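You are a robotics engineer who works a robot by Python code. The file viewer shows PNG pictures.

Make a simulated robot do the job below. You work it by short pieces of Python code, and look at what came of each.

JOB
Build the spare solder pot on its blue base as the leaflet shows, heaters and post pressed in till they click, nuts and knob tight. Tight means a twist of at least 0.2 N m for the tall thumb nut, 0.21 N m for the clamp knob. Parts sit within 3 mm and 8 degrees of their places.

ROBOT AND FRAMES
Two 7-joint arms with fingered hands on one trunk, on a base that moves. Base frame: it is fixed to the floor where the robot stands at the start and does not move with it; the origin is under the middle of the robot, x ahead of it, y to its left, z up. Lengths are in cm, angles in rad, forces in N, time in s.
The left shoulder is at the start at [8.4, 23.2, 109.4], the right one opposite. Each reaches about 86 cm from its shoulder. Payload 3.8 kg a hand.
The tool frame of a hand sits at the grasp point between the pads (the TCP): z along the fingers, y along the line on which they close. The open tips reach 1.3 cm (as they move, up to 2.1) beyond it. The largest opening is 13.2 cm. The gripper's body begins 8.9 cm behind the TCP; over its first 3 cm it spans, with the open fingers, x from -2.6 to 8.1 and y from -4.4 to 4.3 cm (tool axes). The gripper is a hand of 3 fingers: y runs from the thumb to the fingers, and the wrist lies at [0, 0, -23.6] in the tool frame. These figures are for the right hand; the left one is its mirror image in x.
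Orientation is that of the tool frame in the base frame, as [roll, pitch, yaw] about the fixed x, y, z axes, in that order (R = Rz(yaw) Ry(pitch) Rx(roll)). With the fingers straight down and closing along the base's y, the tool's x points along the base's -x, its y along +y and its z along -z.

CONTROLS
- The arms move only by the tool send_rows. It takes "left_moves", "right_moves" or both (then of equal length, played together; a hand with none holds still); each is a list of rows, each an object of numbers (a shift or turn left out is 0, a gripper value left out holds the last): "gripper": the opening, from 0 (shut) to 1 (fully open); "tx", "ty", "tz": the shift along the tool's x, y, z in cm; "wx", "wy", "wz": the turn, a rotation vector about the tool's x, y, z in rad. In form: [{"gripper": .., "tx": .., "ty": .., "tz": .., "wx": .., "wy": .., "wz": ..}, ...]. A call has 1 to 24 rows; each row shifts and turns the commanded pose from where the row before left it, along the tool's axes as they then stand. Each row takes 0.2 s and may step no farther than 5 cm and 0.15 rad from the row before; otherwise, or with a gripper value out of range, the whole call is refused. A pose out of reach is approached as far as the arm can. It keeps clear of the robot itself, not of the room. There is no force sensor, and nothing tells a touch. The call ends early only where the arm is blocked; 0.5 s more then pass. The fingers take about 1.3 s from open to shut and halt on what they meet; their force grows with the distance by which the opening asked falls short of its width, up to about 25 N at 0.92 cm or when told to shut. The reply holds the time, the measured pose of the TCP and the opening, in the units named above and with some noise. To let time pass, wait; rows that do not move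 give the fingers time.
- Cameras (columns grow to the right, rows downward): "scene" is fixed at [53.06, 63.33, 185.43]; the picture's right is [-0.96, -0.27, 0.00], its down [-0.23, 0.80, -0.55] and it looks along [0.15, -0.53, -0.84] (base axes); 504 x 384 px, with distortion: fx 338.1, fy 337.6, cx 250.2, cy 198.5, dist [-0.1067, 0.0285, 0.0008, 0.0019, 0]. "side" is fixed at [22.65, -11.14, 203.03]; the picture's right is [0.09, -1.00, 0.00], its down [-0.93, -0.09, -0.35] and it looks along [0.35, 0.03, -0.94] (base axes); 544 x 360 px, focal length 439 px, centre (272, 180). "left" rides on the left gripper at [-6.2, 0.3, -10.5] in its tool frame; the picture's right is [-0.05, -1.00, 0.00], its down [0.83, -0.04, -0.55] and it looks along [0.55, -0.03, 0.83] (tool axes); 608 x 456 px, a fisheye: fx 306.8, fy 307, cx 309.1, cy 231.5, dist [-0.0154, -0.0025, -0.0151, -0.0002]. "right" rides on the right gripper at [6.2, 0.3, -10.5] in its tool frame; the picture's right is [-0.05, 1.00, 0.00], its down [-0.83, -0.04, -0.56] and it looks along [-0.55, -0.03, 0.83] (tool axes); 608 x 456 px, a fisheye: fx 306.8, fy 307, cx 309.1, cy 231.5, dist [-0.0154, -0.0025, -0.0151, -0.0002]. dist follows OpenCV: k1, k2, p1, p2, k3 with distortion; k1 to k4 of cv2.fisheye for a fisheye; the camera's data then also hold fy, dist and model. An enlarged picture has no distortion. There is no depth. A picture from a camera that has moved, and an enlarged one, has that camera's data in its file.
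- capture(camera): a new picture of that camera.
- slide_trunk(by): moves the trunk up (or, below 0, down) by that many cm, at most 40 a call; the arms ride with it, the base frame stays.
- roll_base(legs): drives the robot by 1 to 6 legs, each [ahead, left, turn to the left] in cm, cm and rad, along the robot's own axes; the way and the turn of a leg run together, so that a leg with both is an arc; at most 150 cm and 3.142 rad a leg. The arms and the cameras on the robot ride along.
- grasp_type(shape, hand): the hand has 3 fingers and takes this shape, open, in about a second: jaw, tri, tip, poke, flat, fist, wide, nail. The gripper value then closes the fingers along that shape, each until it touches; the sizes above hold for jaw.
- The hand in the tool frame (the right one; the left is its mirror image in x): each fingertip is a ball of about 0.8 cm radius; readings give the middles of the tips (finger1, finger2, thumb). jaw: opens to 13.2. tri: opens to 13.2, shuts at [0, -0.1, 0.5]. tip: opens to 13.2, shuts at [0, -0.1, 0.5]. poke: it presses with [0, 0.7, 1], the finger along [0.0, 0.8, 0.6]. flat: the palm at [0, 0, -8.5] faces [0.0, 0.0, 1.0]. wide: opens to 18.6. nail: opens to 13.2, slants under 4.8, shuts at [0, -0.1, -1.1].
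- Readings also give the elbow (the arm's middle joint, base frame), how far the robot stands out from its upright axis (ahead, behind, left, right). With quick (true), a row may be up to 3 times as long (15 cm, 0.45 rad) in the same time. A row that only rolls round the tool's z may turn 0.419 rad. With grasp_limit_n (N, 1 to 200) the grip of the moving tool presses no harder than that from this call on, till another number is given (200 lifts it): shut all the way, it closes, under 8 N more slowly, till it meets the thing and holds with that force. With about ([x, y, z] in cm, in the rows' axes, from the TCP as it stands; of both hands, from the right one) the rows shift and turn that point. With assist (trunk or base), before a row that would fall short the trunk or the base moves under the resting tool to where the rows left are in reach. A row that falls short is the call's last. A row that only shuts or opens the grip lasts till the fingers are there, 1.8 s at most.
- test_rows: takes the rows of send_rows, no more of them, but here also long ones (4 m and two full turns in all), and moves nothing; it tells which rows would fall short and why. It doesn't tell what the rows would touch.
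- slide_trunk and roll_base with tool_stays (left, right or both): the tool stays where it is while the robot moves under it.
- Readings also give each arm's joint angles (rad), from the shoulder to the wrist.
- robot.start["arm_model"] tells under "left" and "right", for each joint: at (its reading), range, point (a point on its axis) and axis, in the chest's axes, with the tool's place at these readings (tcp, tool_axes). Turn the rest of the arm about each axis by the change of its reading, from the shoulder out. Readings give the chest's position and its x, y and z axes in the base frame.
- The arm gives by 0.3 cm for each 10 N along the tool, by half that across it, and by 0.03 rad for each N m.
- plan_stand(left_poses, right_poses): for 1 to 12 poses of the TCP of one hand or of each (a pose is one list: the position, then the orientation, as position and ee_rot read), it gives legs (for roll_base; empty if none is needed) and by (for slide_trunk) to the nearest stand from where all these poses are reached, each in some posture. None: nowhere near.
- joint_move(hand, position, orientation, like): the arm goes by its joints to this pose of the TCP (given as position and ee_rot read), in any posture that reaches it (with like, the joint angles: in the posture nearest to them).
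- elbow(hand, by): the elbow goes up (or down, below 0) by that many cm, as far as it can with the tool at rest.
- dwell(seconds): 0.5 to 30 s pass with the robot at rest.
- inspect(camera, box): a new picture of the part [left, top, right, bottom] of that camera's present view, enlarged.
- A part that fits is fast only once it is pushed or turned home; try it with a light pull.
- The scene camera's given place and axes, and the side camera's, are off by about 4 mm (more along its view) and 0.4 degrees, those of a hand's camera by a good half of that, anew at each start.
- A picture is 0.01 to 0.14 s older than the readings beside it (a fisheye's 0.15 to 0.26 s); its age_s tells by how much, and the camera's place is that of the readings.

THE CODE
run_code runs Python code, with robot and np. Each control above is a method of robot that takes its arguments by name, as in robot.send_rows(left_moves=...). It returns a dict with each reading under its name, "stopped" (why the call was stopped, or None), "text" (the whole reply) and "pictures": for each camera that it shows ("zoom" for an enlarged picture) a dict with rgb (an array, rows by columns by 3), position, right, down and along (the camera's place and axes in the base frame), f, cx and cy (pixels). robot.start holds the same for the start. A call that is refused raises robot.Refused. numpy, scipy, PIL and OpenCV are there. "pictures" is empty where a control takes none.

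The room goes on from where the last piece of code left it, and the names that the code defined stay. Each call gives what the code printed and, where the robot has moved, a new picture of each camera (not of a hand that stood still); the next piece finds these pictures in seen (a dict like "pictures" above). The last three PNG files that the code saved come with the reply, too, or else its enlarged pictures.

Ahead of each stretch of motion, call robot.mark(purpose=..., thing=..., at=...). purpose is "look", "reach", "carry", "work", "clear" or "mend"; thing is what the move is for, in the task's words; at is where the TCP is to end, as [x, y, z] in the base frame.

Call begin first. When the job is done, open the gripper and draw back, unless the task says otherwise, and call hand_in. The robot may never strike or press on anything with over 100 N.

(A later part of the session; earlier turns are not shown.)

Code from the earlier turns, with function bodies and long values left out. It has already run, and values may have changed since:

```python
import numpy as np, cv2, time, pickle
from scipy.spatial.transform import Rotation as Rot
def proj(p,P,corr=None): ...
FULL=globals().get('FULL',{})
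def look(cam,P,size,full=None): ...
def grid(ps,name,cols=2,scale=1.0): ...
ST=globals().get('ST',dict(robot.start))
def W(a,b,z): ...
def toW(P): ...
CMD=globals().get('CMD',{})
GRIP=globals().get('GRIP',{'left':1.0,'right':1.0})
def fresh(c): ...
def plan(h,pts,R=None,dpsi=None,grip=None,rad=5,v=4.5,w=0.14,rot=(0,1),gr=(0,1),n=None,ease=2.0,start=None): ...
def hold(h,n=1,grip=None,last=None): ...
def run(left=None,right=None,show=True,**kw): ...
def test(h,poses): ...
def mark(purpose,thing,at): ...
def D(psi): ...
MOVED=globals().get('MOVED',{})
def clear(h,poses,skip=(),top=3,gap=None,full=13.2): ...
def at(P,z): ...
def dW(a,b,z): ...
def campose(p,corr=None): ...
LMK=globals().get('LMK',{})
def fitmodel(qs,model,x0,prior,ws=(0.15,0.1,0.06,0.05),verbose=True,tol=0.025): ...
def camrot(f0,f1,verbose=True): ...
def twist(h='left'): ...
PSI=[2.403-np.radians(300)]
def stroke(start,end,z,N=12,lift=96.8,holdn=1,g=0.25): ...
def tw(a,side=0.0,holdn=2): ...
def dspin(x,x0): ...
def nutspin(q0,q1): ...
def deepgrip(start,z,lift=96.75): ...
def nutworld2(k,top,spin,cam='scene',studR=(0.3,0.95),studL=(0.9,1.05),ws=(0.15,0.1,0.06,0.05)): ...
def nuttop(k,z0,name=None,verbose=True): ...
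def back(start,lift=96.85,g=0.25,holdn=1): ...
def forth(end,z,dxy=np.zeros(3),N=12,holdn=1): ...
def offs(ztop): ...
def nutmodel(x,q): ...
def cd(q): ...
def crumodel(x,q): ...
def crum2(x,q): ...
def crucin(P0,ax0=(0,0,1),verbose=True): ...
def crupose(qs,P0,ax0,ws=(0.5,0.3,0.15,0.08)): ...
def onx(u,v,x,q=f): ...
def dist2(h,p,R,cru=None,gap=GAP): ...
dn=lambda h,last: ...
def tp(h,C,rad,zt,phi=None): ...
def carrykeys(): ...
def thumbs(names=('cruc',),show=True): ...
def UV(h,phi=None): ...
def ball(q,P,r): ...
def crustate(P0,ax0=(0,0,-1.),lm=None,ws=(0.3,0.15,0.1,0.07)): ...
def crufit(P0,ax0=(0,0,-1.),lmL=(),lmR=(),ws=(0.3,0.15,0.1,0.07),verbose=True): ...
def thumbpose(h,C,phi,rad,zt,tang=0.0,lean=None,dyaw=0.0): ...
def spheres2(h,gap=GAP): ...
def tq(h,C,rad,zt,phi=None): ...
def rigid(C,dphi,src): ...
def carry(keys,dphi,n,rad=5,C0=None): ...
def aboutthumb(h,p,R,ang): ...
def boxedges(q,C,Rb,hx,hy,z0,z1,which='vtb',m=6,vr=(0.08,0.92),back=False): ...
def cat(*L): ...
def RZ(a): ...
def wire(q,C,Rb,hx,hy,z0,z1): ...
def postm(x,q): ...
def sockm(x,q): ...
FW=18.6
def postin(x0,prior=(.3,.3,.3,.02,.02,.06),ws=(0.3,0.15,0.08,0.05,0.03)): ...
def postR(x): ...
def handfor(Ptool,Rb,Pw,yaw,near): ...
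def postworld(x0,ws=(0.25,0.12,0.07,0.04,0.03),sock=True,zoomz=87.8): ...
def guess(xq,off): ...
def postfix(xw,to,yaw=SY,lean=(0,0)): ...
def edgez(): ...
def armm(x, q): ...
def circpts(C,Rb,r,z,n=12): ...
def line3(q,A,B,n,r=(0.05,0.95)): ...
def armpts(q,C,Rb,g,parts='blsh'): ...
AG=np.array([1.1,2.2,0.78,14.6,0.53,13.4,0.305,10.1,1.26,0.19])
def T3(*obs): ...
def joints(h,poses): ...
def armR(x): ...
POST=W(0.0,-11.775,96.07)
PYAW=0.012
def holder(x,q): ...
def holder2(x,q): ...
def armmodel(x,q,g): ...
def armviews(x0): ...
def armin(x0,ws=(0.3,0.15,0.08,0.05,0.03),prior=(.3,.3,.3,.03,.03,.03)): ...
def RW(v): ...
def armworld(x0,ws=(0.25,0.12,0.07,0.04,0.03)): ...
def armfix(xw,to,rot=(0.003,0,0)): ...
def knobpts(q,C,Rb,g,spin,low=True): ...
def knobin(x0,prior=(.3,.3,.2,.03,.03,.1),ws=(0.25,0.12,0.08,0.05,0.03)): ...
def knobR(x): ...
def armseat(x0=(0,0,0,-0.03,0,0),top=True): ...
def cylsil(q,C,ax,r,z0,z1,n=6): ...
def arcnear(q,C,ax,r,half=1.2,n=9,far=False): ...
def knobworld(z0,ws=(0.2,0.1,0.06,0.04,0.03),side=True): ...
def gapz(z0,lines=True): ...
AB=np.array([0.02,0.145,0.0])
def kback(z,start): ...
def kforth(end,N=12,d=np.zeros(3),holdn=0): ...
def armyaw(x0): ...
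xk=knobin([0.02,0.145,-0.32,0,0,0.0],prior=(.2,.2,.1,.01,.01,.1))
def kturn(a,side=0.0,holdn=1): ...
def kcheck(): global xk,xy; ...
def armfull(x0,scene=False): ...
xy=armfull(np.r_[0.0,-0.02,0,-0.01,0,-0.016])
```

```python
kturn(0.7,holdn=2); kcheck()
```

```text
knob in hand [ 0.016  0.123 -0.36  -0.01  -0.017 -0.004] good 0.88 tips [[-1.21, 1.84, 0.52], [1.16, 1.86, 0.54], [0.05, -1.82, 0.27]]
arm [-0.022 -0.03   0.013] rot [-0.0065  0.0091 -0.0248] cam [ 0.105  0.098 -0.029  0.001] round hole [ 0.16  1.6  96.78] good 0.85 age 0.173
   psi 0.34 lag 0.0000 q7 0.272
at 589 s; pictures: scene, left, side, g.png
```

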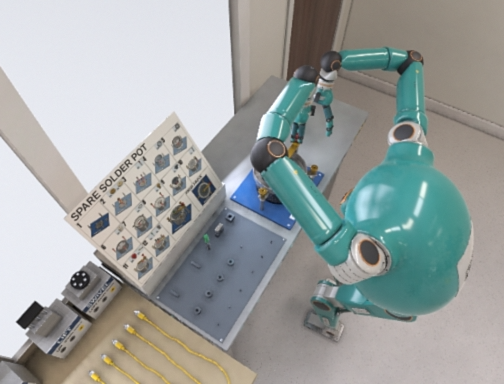

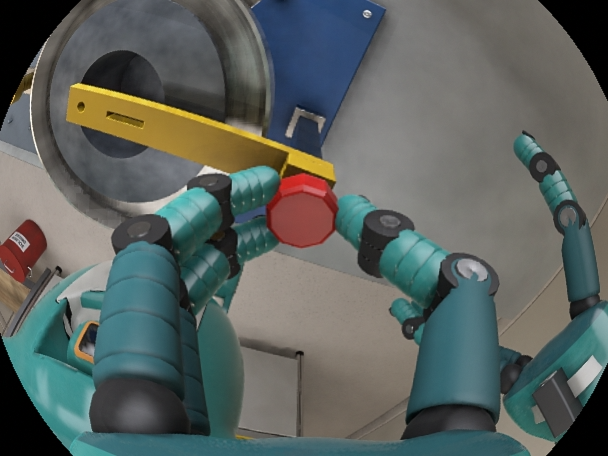

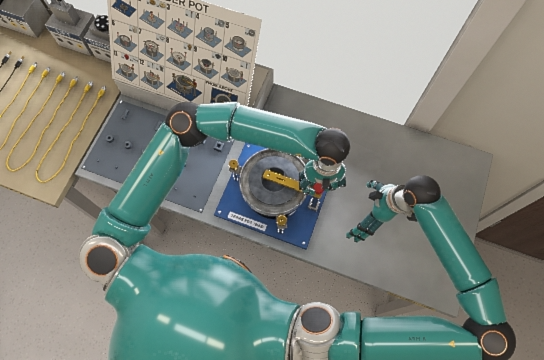

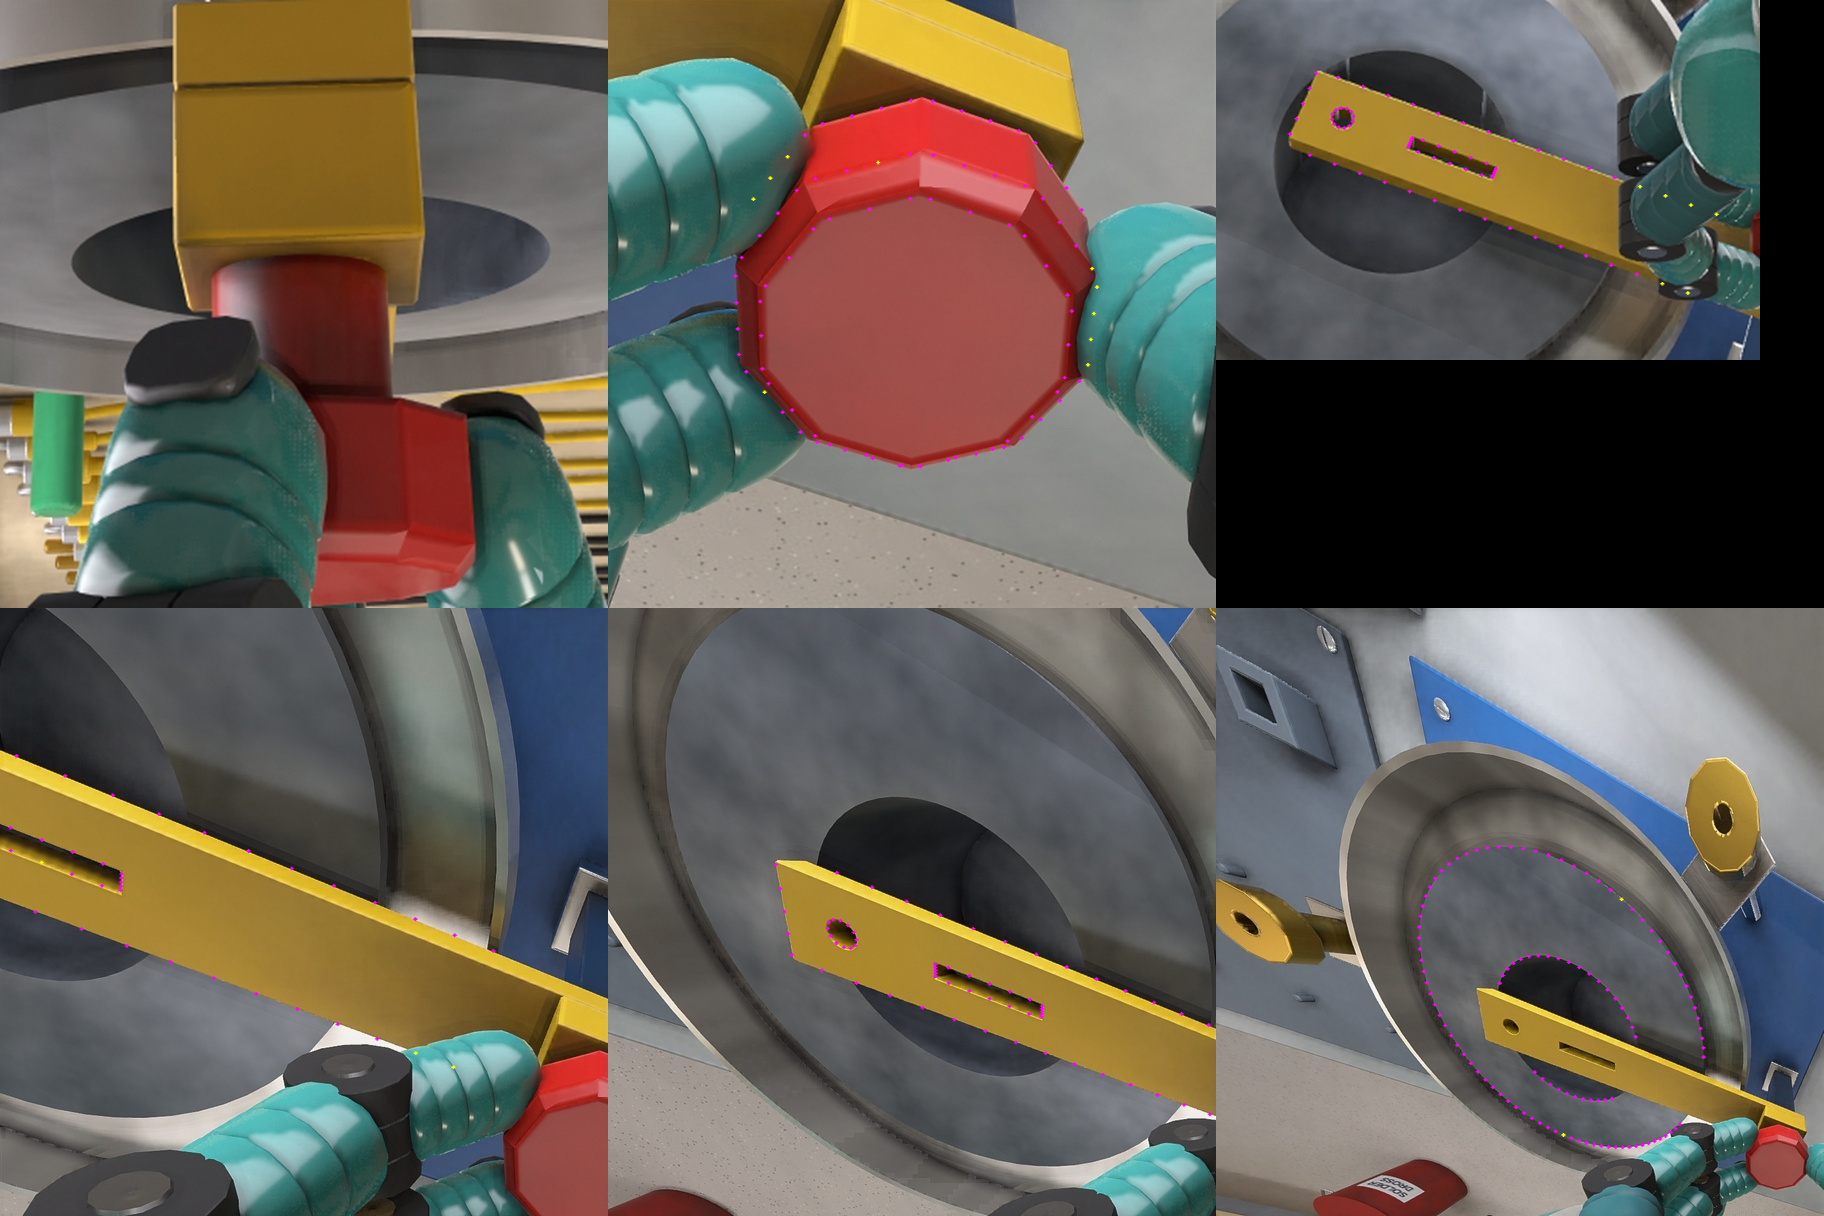

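```python
kturn(0.7,holdn=2); kcheck()
```

```text
knob in hand [ 0.005  0.067 -0.34  -0.019 -0.011 -0.016] good 0.90 tips [[-1.21, 1.84, 0.52], [1.16, 1.86, 0.54], [0.05, -1.82, 0.27]]
arm [-0.003 -0.03   0.006] rot [-0.0038  0.0053 -0.0307] cam [ 0.125  0.062 -0.207 -0.009] round hole [ 0.25  1.59 96.81] good 0.58 age 0.174
   psi -0.36 lag 0.0009 q7 -0.396
at 591 s; pictures: scene, left, side, g.png
```

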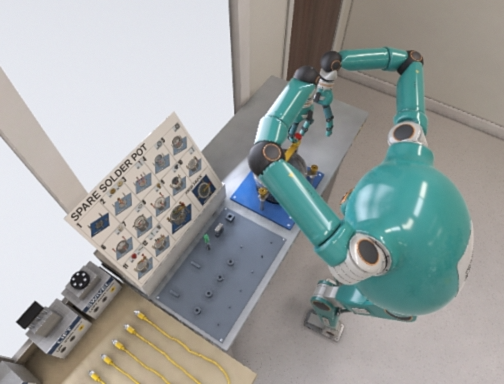

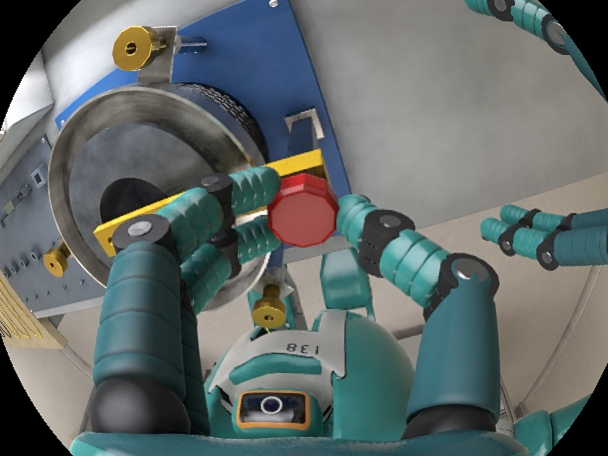

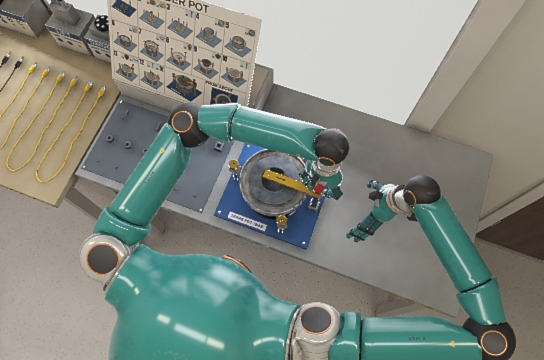

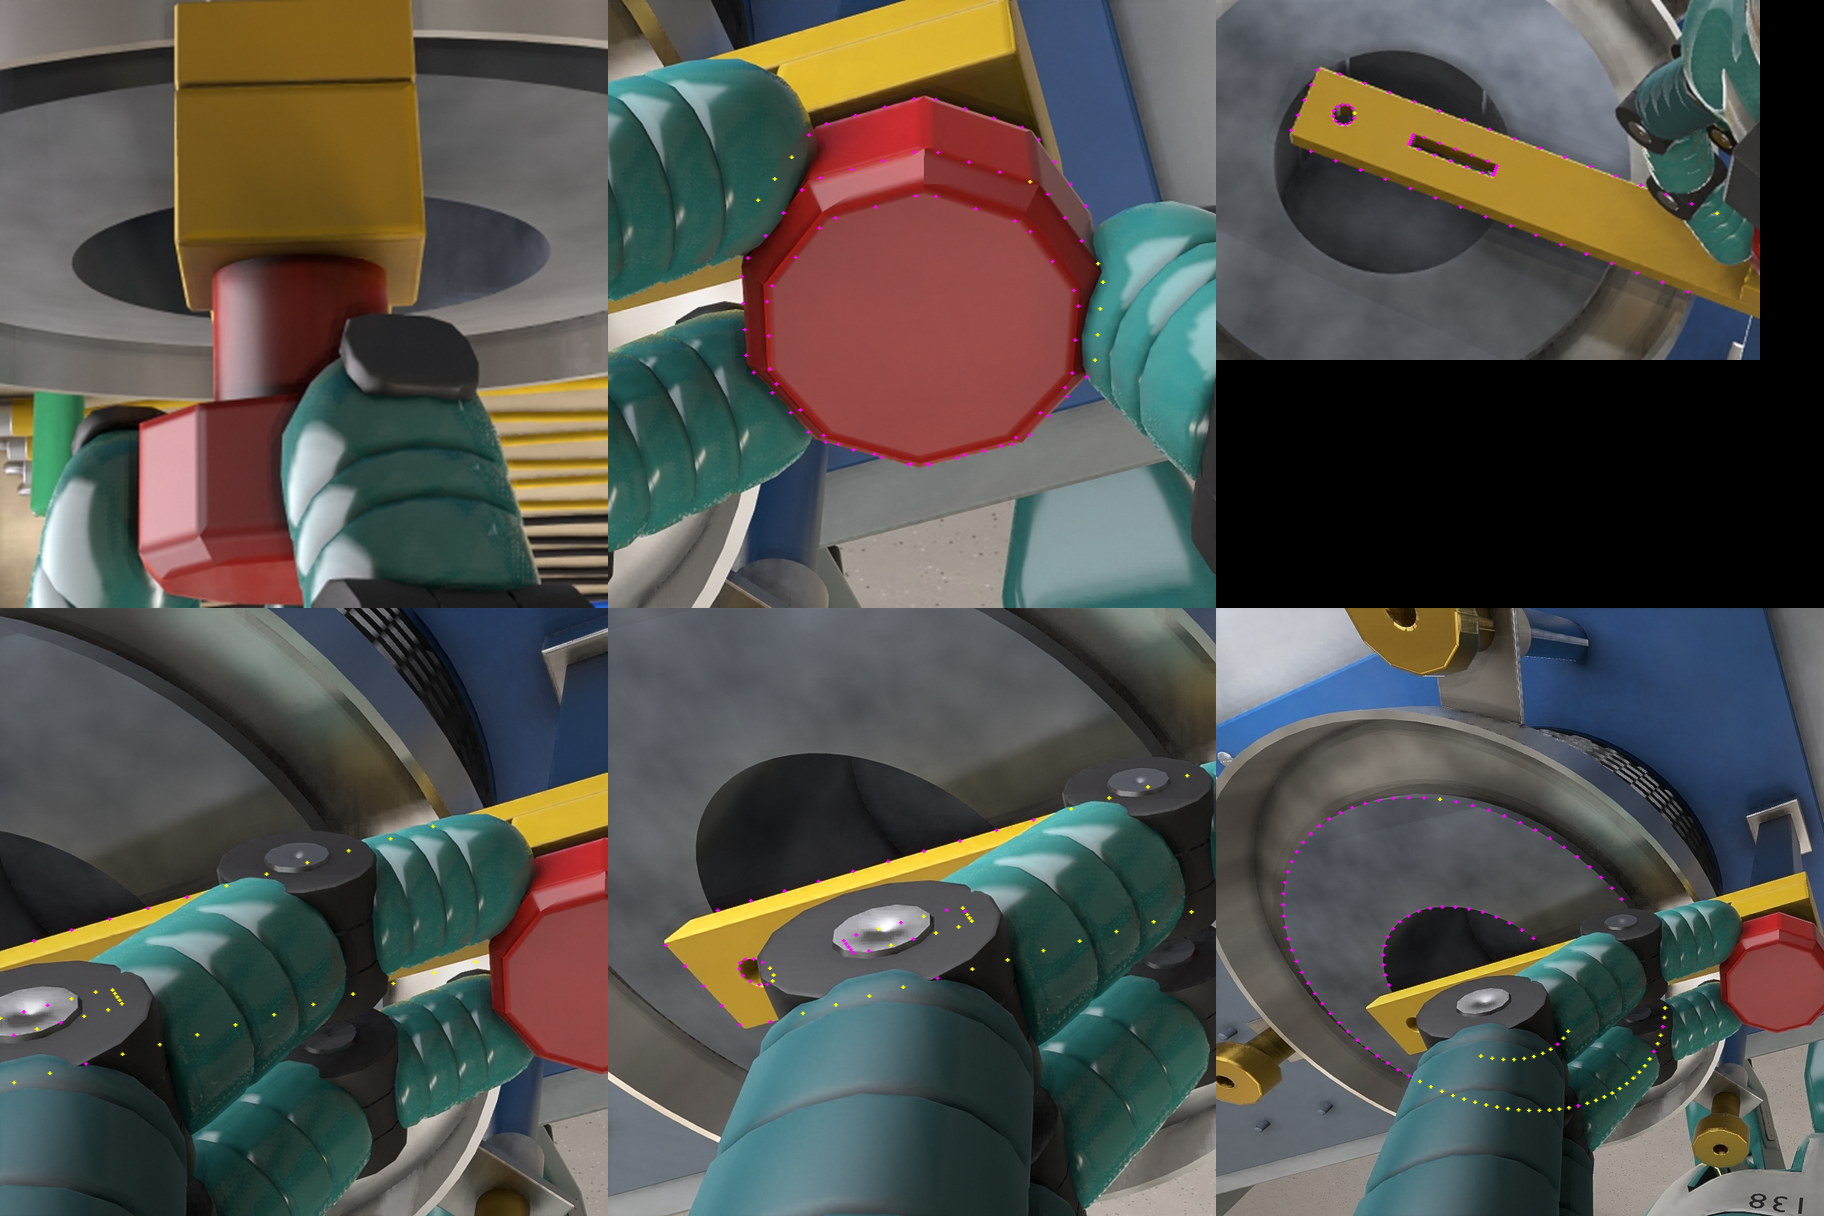

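```python
def armside(x0):
    for c in('side','scene'): fresh(c)
    qs=[dict(look('side',at(POST,96.5)+dW(0,9,0),10),k=2,fixvis={})]
    x=fitmodel(qs,lambda x,q:armpts(q,POST+dW(x[0],x[1],0),RW([-0.002,0,x[2]])@RZ(PYAW),AG,'lsh'),x0,[.03,.03,.03],ws=(0.3,0.15,0.08,0.05),verbose=False,tol=0.035); armside.im=fitmodel.imgs[0]
    print('arm (if level)',x.round(3),'round hole',toW(POST+dW(x[0],x[1],0)+RW([0,0,x[2]])@RZ(PYAW)@[0,13.4,0.78]).round(2)); return x
xs3=armside([0,-0.03,-0.03])
def kcheck():
    global xk,xs3
    xk=knobin(xk,prior=(.2,.2,.1,.01,.01,.3)); xs3=armside(xs3); print('   psi %.2f lag %.4f q7 %.3f'%(PSI[0],twist(),ST['left_joint angles'][6])); fresh('right')
    grid([look('right',at(POST,98.8),5),knobin.im,armside.im],'g.png',cols=3)
kturn(0.4,holdn=2); kcheck()
```

```text
arm (if level) [-0.006 -0.029 -0.031] round hole [ 0.25  1.59 96.85]
knob in hand [-0.035  0.067 -0.352 -0.014 -0.008 -0.071] good 0.88 tips [[-1.21, 1.84, 0.52], [1.2, 1.73, 0.52], [0.0, -1.89, 0.4]]
arm (if level) [-0.009 -0.025 -0.036] round hole [ 0.32  1.6  96.85]
   psi -0.76 lag 0.0039 q7 -0.787
at 592 s; pictures: scene, left, side, g.png
```

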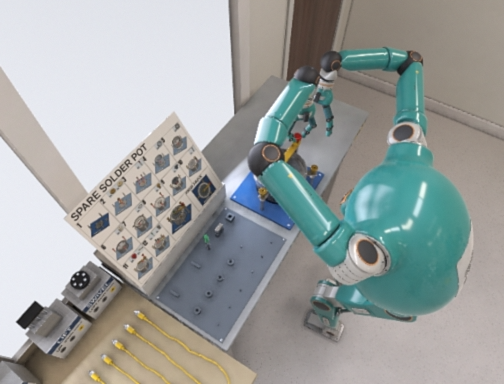

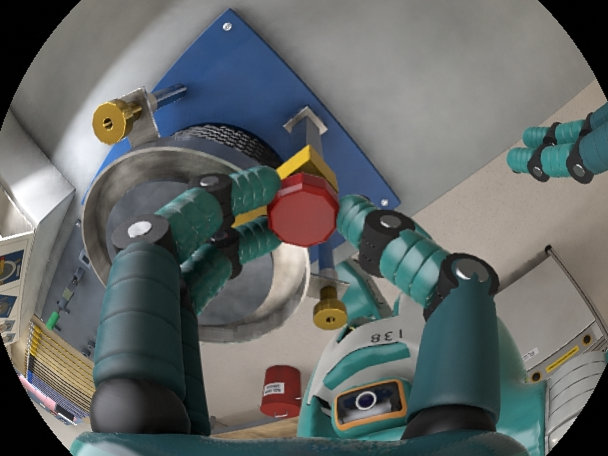

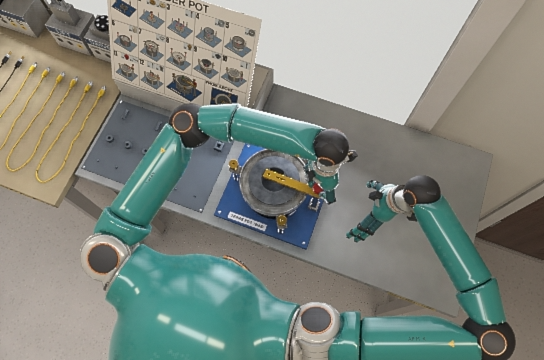

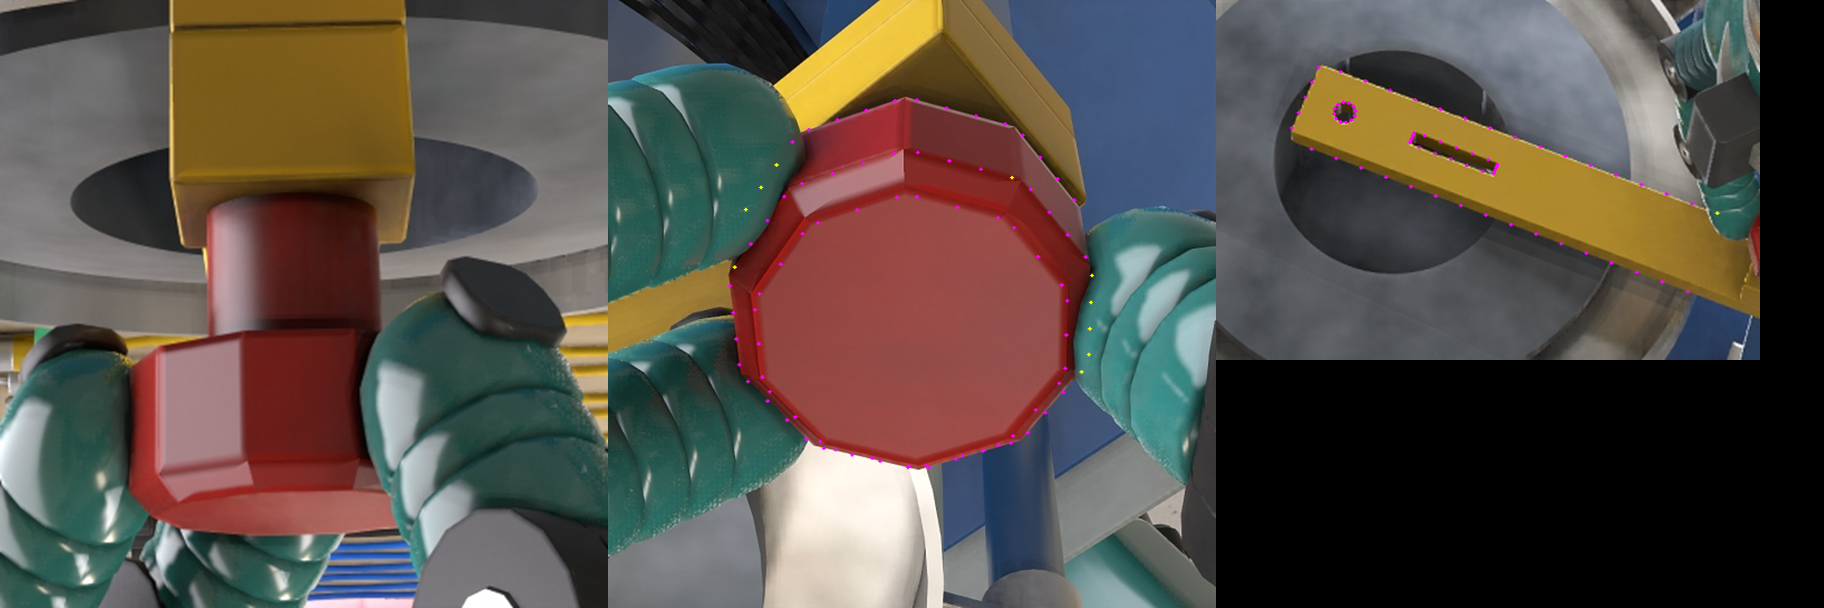

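```python
kturn(0.25,side=0.04,holdn=2); kcheck()
```

```text
knob in hand [-0.036  0.048 -0.339 -0.019 -0.011 -0.114] good 0.88 tips [[-1.21, 1.84, 0.52], [1.2, 1.73, 0.52], [0.0, -1.89, 0.4]]
arm (if level) [-0.005 -0.027 -0.039] round hole [ 0.35  1.59 96.85]
   psi -1.01 lag 0.0119 q7 -1.026
at 593 s; pictures: scene, left, side, g.png
```

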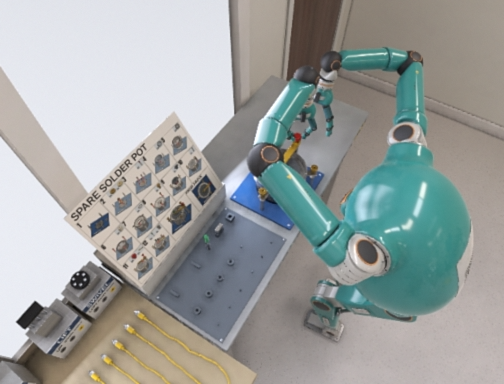

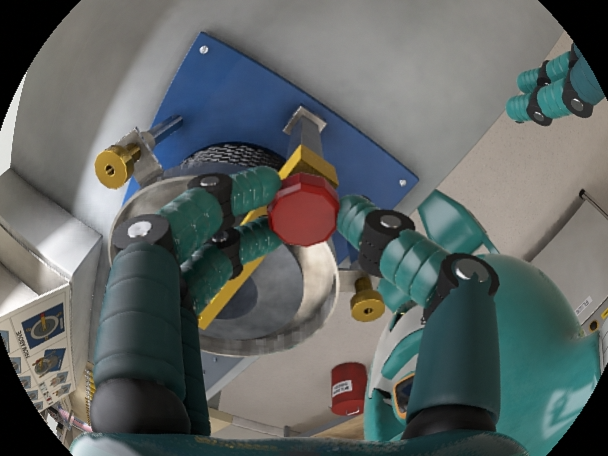

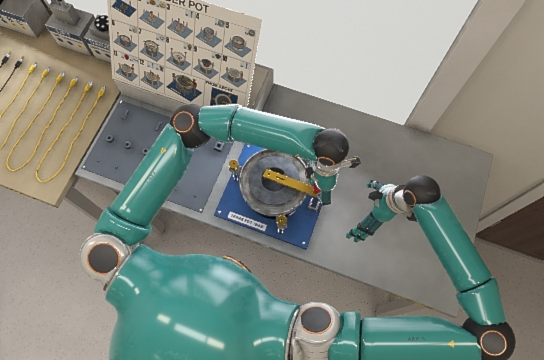

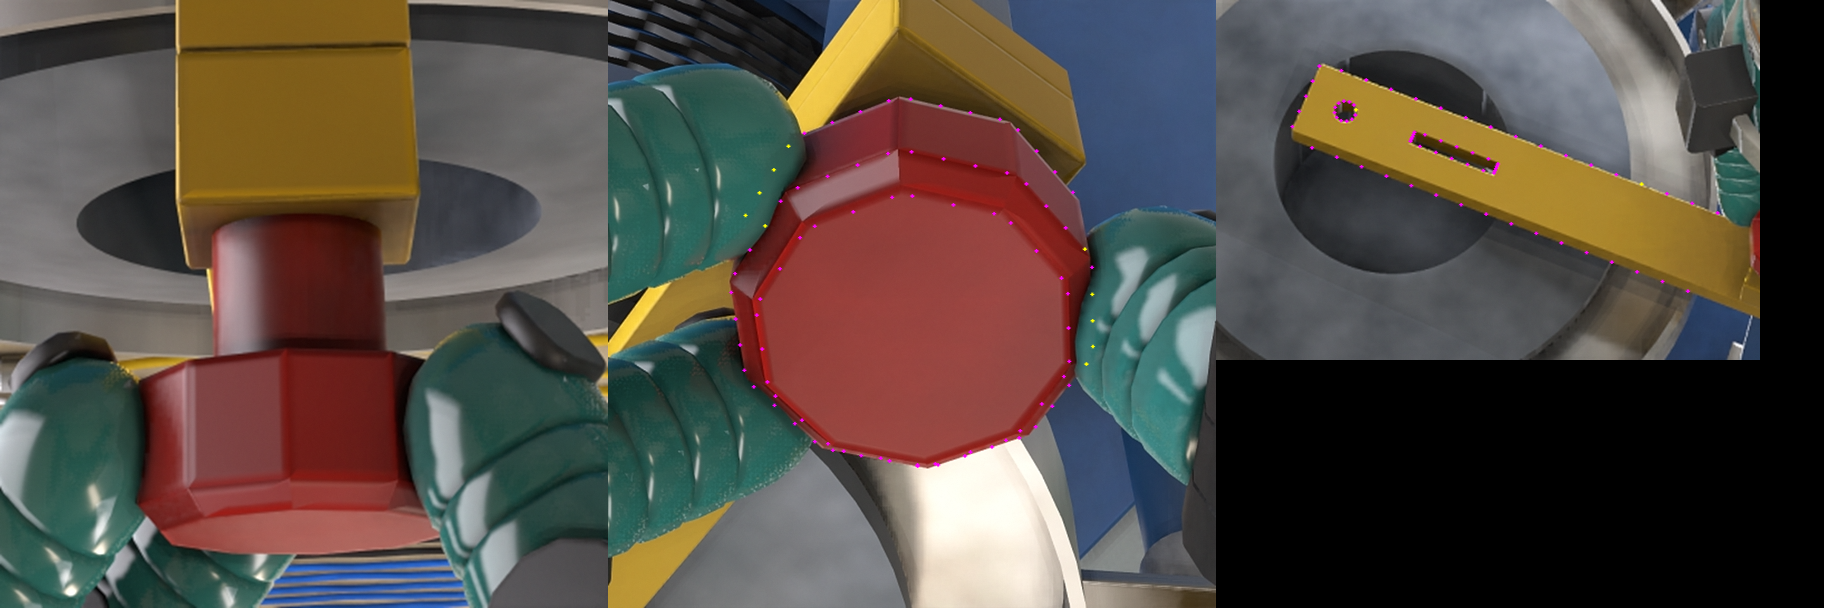

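```python
kturn(0.22,side=0.04,holdn=2); kcheck()
```

```text
knob in hand [-0.07   0.051 -0.335 -0.011 -0.007 -0.164] good 0.86 tips [[-1.21, 1.84, 0.52], [1.21, 1.56, 0.52], [0.0, -1.89, 0.4]]
arm (if level) [-0.004 -0.037 -0.04 ] round hole [ 0.38  1.58 96.85]
   psi -1.23 lag 0.0089 q7 -1.239
at 594 s; pictures: scene, left, side, g.png
```

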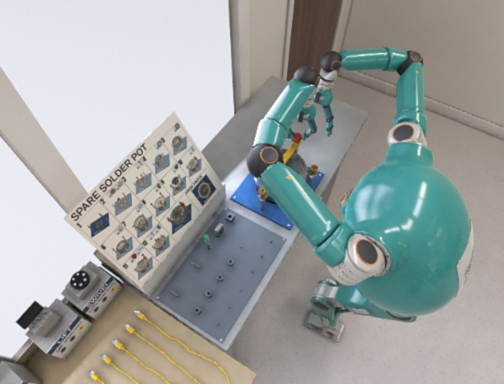

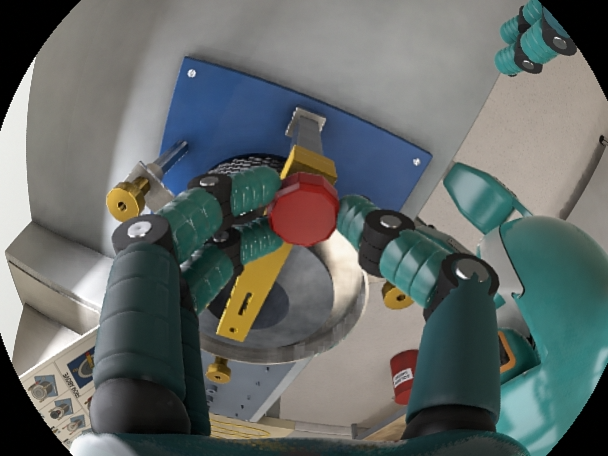

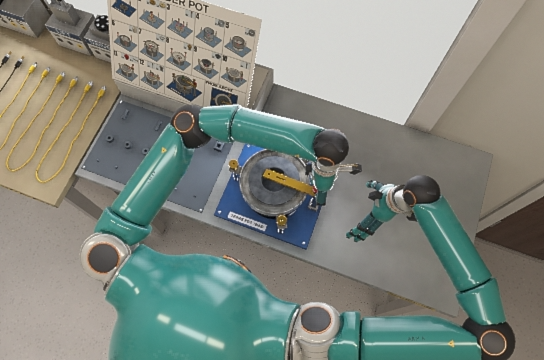

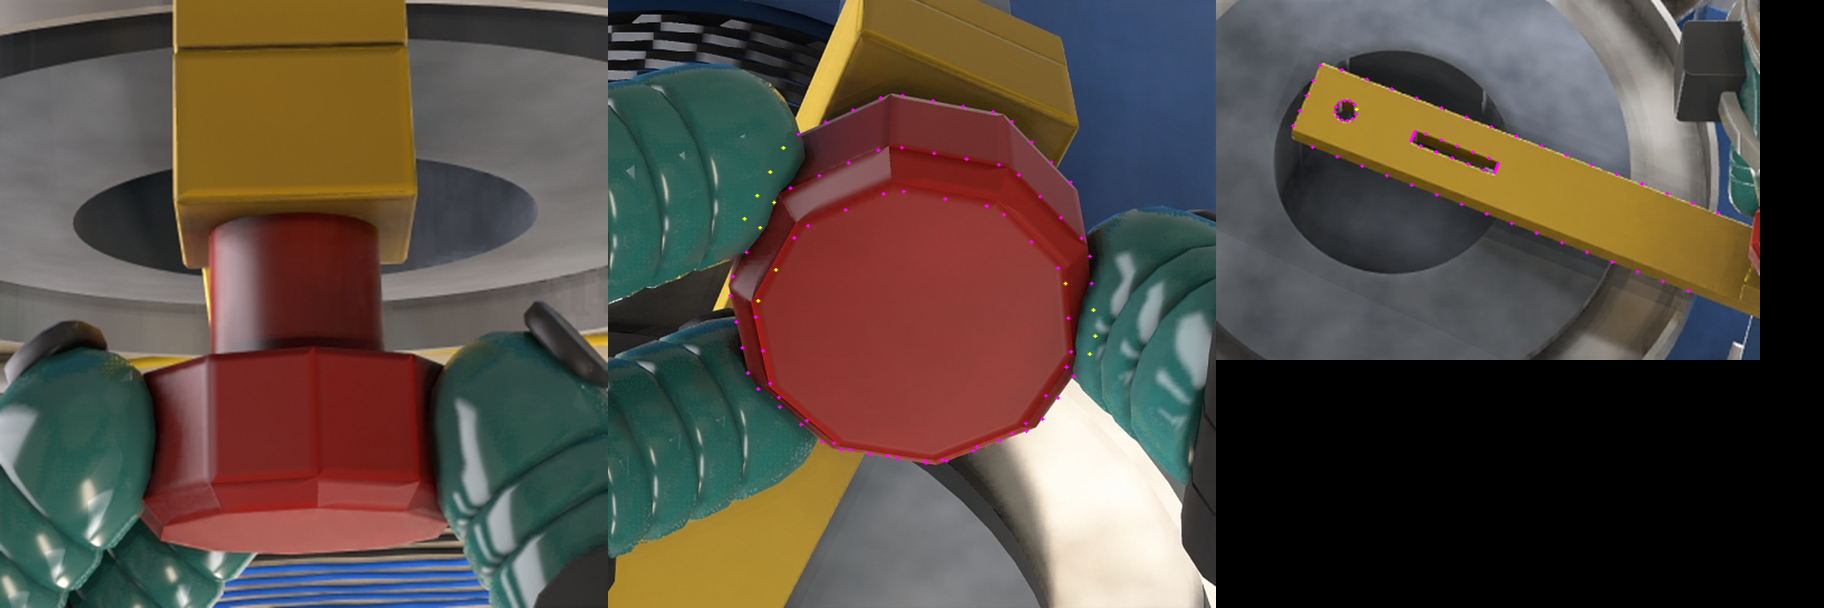

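```python
kturn(0.22,side=0.05,holdn=2); kcheck()
```

```text
knob in hand [-0.102  0.033 -0.274 -0.003 -0.005 -0.226] good 0.83 tips [[-1.21, 1.84, 0.52], [1.21, 1.56, 0.52], [0.0, -1.89, 0.4]]
arm (if level) [-0.01  -0.035 -0.042] round hole [ 0.4   1.58 96.85]
   psi -1.45 lag 0.0159 q7 -1.450
at 595 s; pictures: scene, left, side, g.png
```

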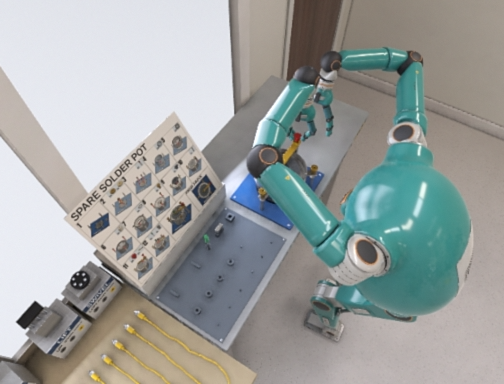

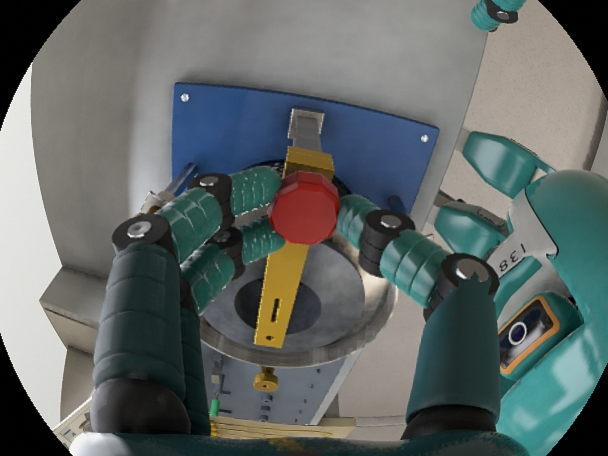

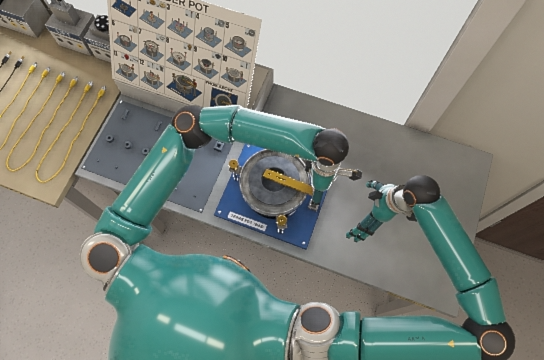

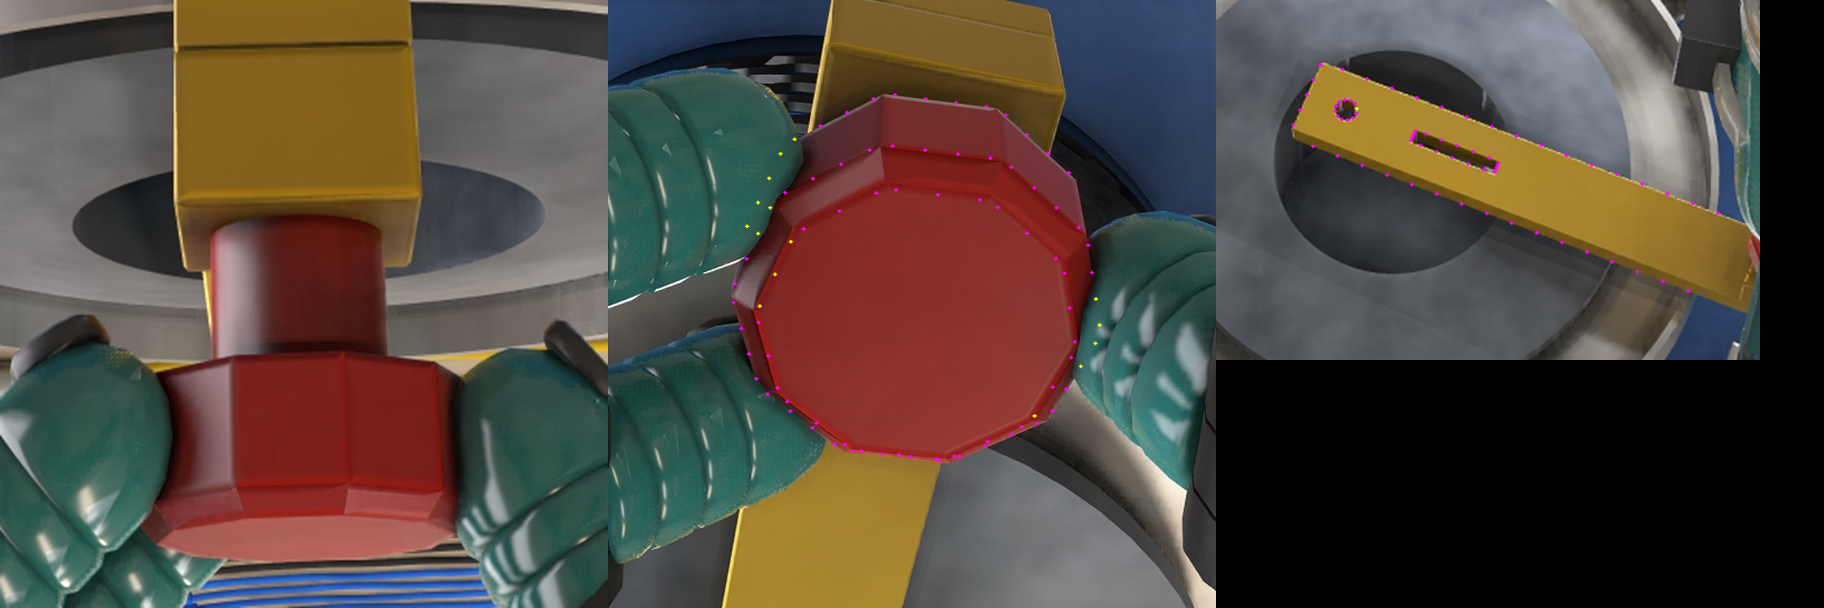

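```python
kturn(0.2,side=0.05,holdn=3); kcheck()
```

```text
knob in hand [-0.18   0.052 -0.272  0.001  0.005 -0.294] good 0.88 tips [[-1.13, 1.95, 0.48], [1.2, 1.52, 0.52], [0.0, -1.89, 0.4]]
arm (if level) [-0.012 -0.035 -0.044] round hole [ 0.41  1.58 96.85]
   psi -1.65 lag 0.0179 q7 -1.641
at 596 s; pictures: scene, left, side, g.png
```

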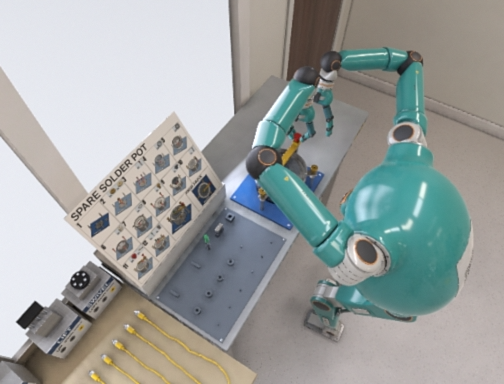

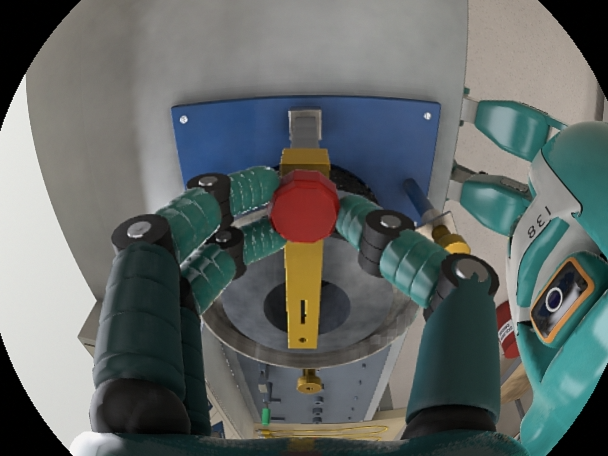

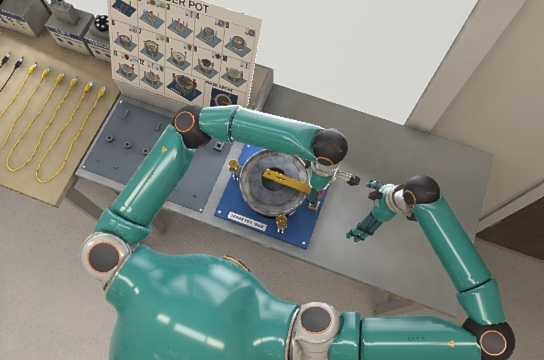

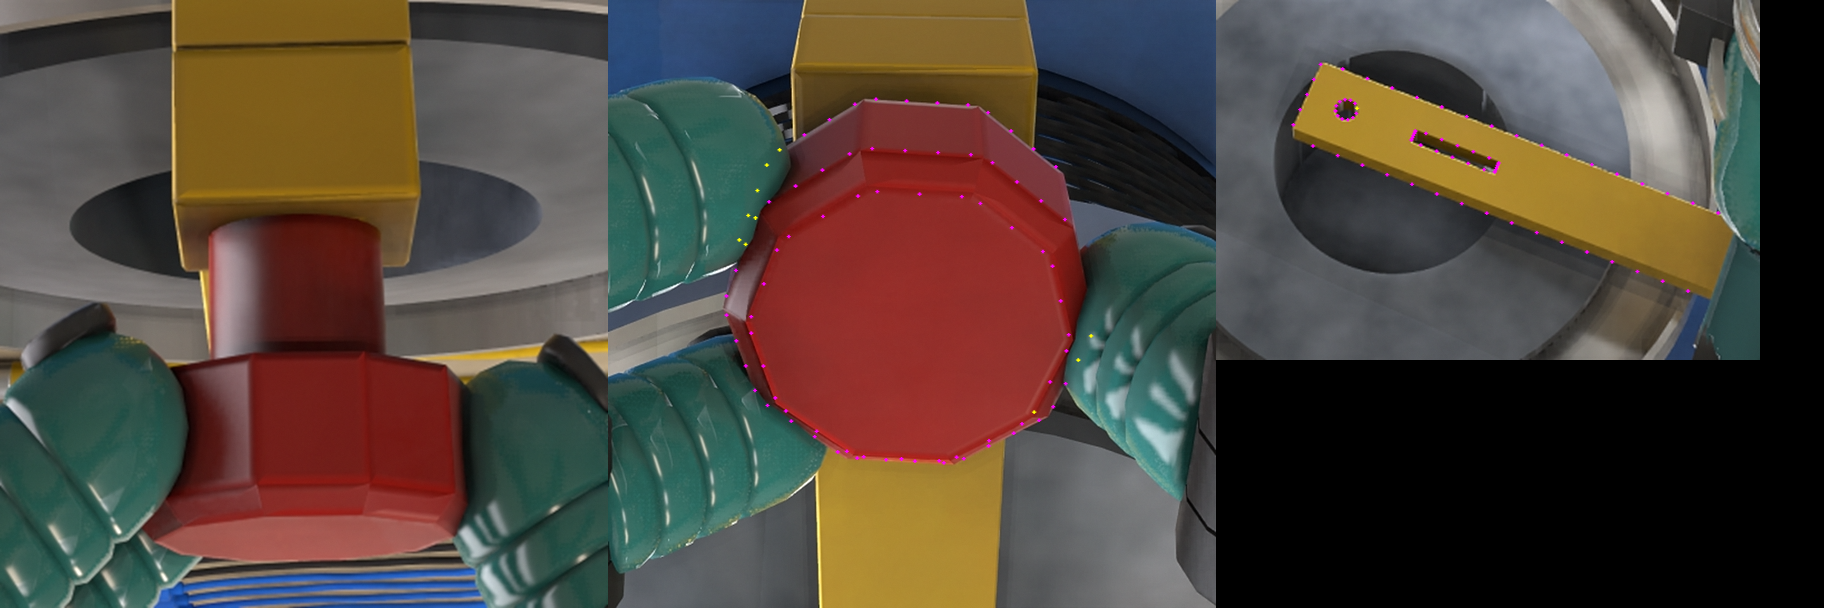

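```python
f0=fresh('left'); q70=ST['left_joint angles'][6]; sp0=xk[5]
mark('clear','clamp knob',CMD['left'][0])
GRIP['left']=2.0/FW
run(left=hold('left',3,3.9/FW))
f1=fresh('left'); x=camrot(f0,f1); print('q7 change %.4f'%(ST['left_joint angles'][6]-q70),'twist ~%.2f N m'%(-x[5]/0.03))
kcheck()
```

```text
left W[ -0.16 -11.82 100.79] psi -1.646 tilt [ 0.0002 -0.0011] gap 3.98 | meas-cmd W[-0.16 -0.22  0.14] rot [-0.0011 -0.0002  0.0049] | q [ 2.34  0.35 -1.19  1.36 -1.3   1.74 -1.66] t 597.6
camrot n 68 turn [-0.006   0.0001 -0.0173] sd 0.0004 shift [-0.11 -0.21  0.14]
q7 change -0.0140 twist ~0.58 N m
knob in hand [ 0.073  0.012 -0.204  0.001  0.013 -0.322] good 0.98 tips [[-1.28, 2.69, 0.42], [1.22, 2.8, 0.46], [-0.04, -2.92, 0.34]]
arm (if level) [-0.015 -0.025 -0.037] round hole [ 0.32  1.6  96.85]
   psi -1.65 lag 0.0049 q7 -1.655
at 598 s; pictures: scene, left, side, g.png
```

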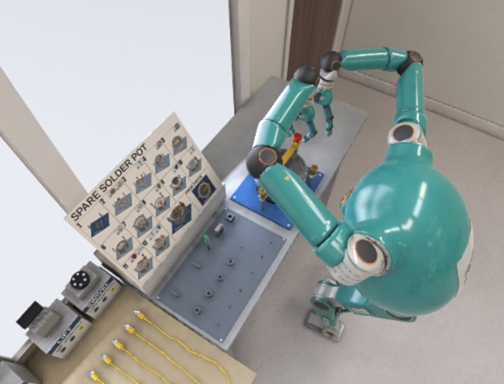

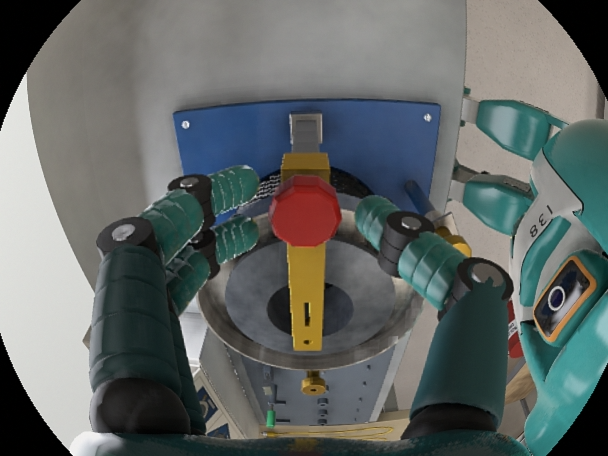

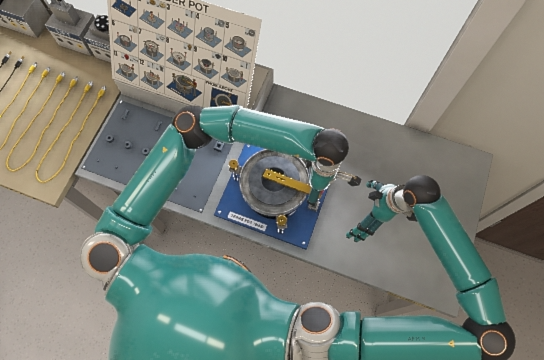

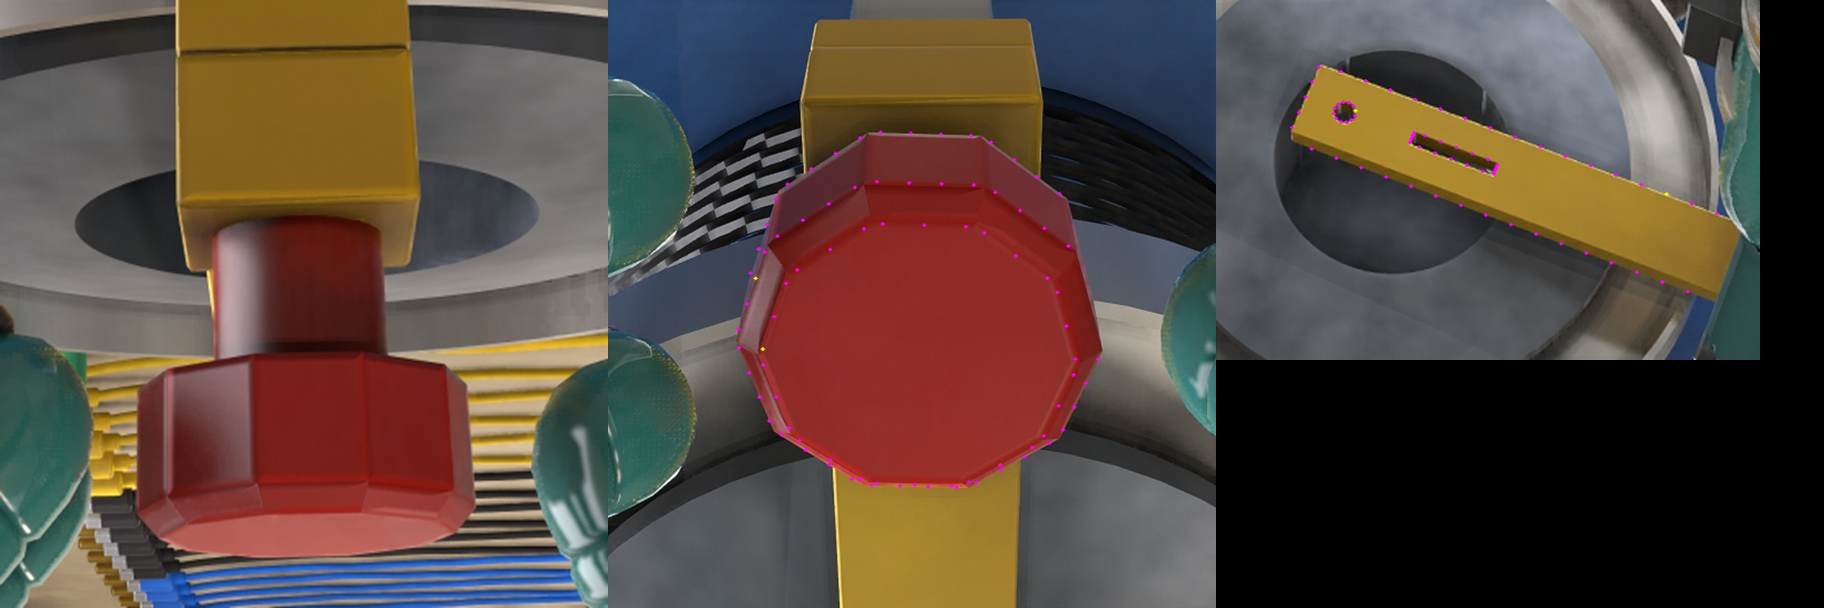

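```python
MOVED['knob']=(0,-11.77,1.5,100.88)
OFFS=dW(-0.12,-0.3,-0.05)
Rg=D(-np.pi/2-0.01); Pg=W(0.0,1.3,96.98)-OFFS
p0=CMD['left'][0]
L=plan('left',[at(p0,103.4),at(Pg+dW(0,-3,0),102),at(Pg,99.5),Pg],R=Rg,rad=[1.2,3,1.5],v=2.6,rot=(0.2,0.8)); L+=[L[-1]]*2
print([tuple(toW(x[0]).round(1).tolist()) for x in L]); print(clear('left',L,full=FW,top=6)); r=test('left',L)
mark('reach','arm',Pg); run(left=L)
xy=armfull(np.r_[-0.01,-0.025,0,-0.002,0,-0.037]); ims=list(armfull.ims)
grid(ims,'g.png')
```

```text
[(-0.0, -11.6, 101.2), (-0.0, -11.4, 102.9), (0.0, -9.2, 103.1), (0.1, -6.9, 102.8), (0.1, -4.6, 102.4), (0.1, -2.3, 102.0), (0.1, -0.2, 101.0), (0.1, 1.3, 99.3), (0.1, 1.6, 97.6), (0.1, 1.6, 97.0), (0.1, 1.6, 97.0), (0.1, 1.6, 97.0)]
[('knob', (0.48, 0)), ('bar7', (0.58, 8)), ('cruc', (0.66, 11)), ('drip', (0.66, 11)), ('bar6', (0.81, 8)), ('bar5', (1.35, 11))]
left 12 rows: every row is in reach
left fingertips at the last pose, as now bent (base frame): [[66.0, -8.3, 96.6], [66.8, -6.0, 96.6], [60.9, -5.6, 96.7]]
left W[-0.05  1.26 97.02] psi -1.575 tilt [-0.0033 -0.0022] gap 3.98 | meas-cmd W[-0.17 -0.34 -0.01] rot [-0.0022  0.0033  0.0055] | q [ 2.17  0.74 -1.18  1.83 -1.31  1.7  -1.55] t 600.2
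arm [-0.009 -0.025 -0.007] rot [-0.0039 -0.002  -0.0375] cam [ 0.256  0.054 -0.096 -0.   ] round hole [ 0.33  1.6  96.79] good 0.80 age 0.183
at 600 s; pictures: scene, left, side, g.png
```

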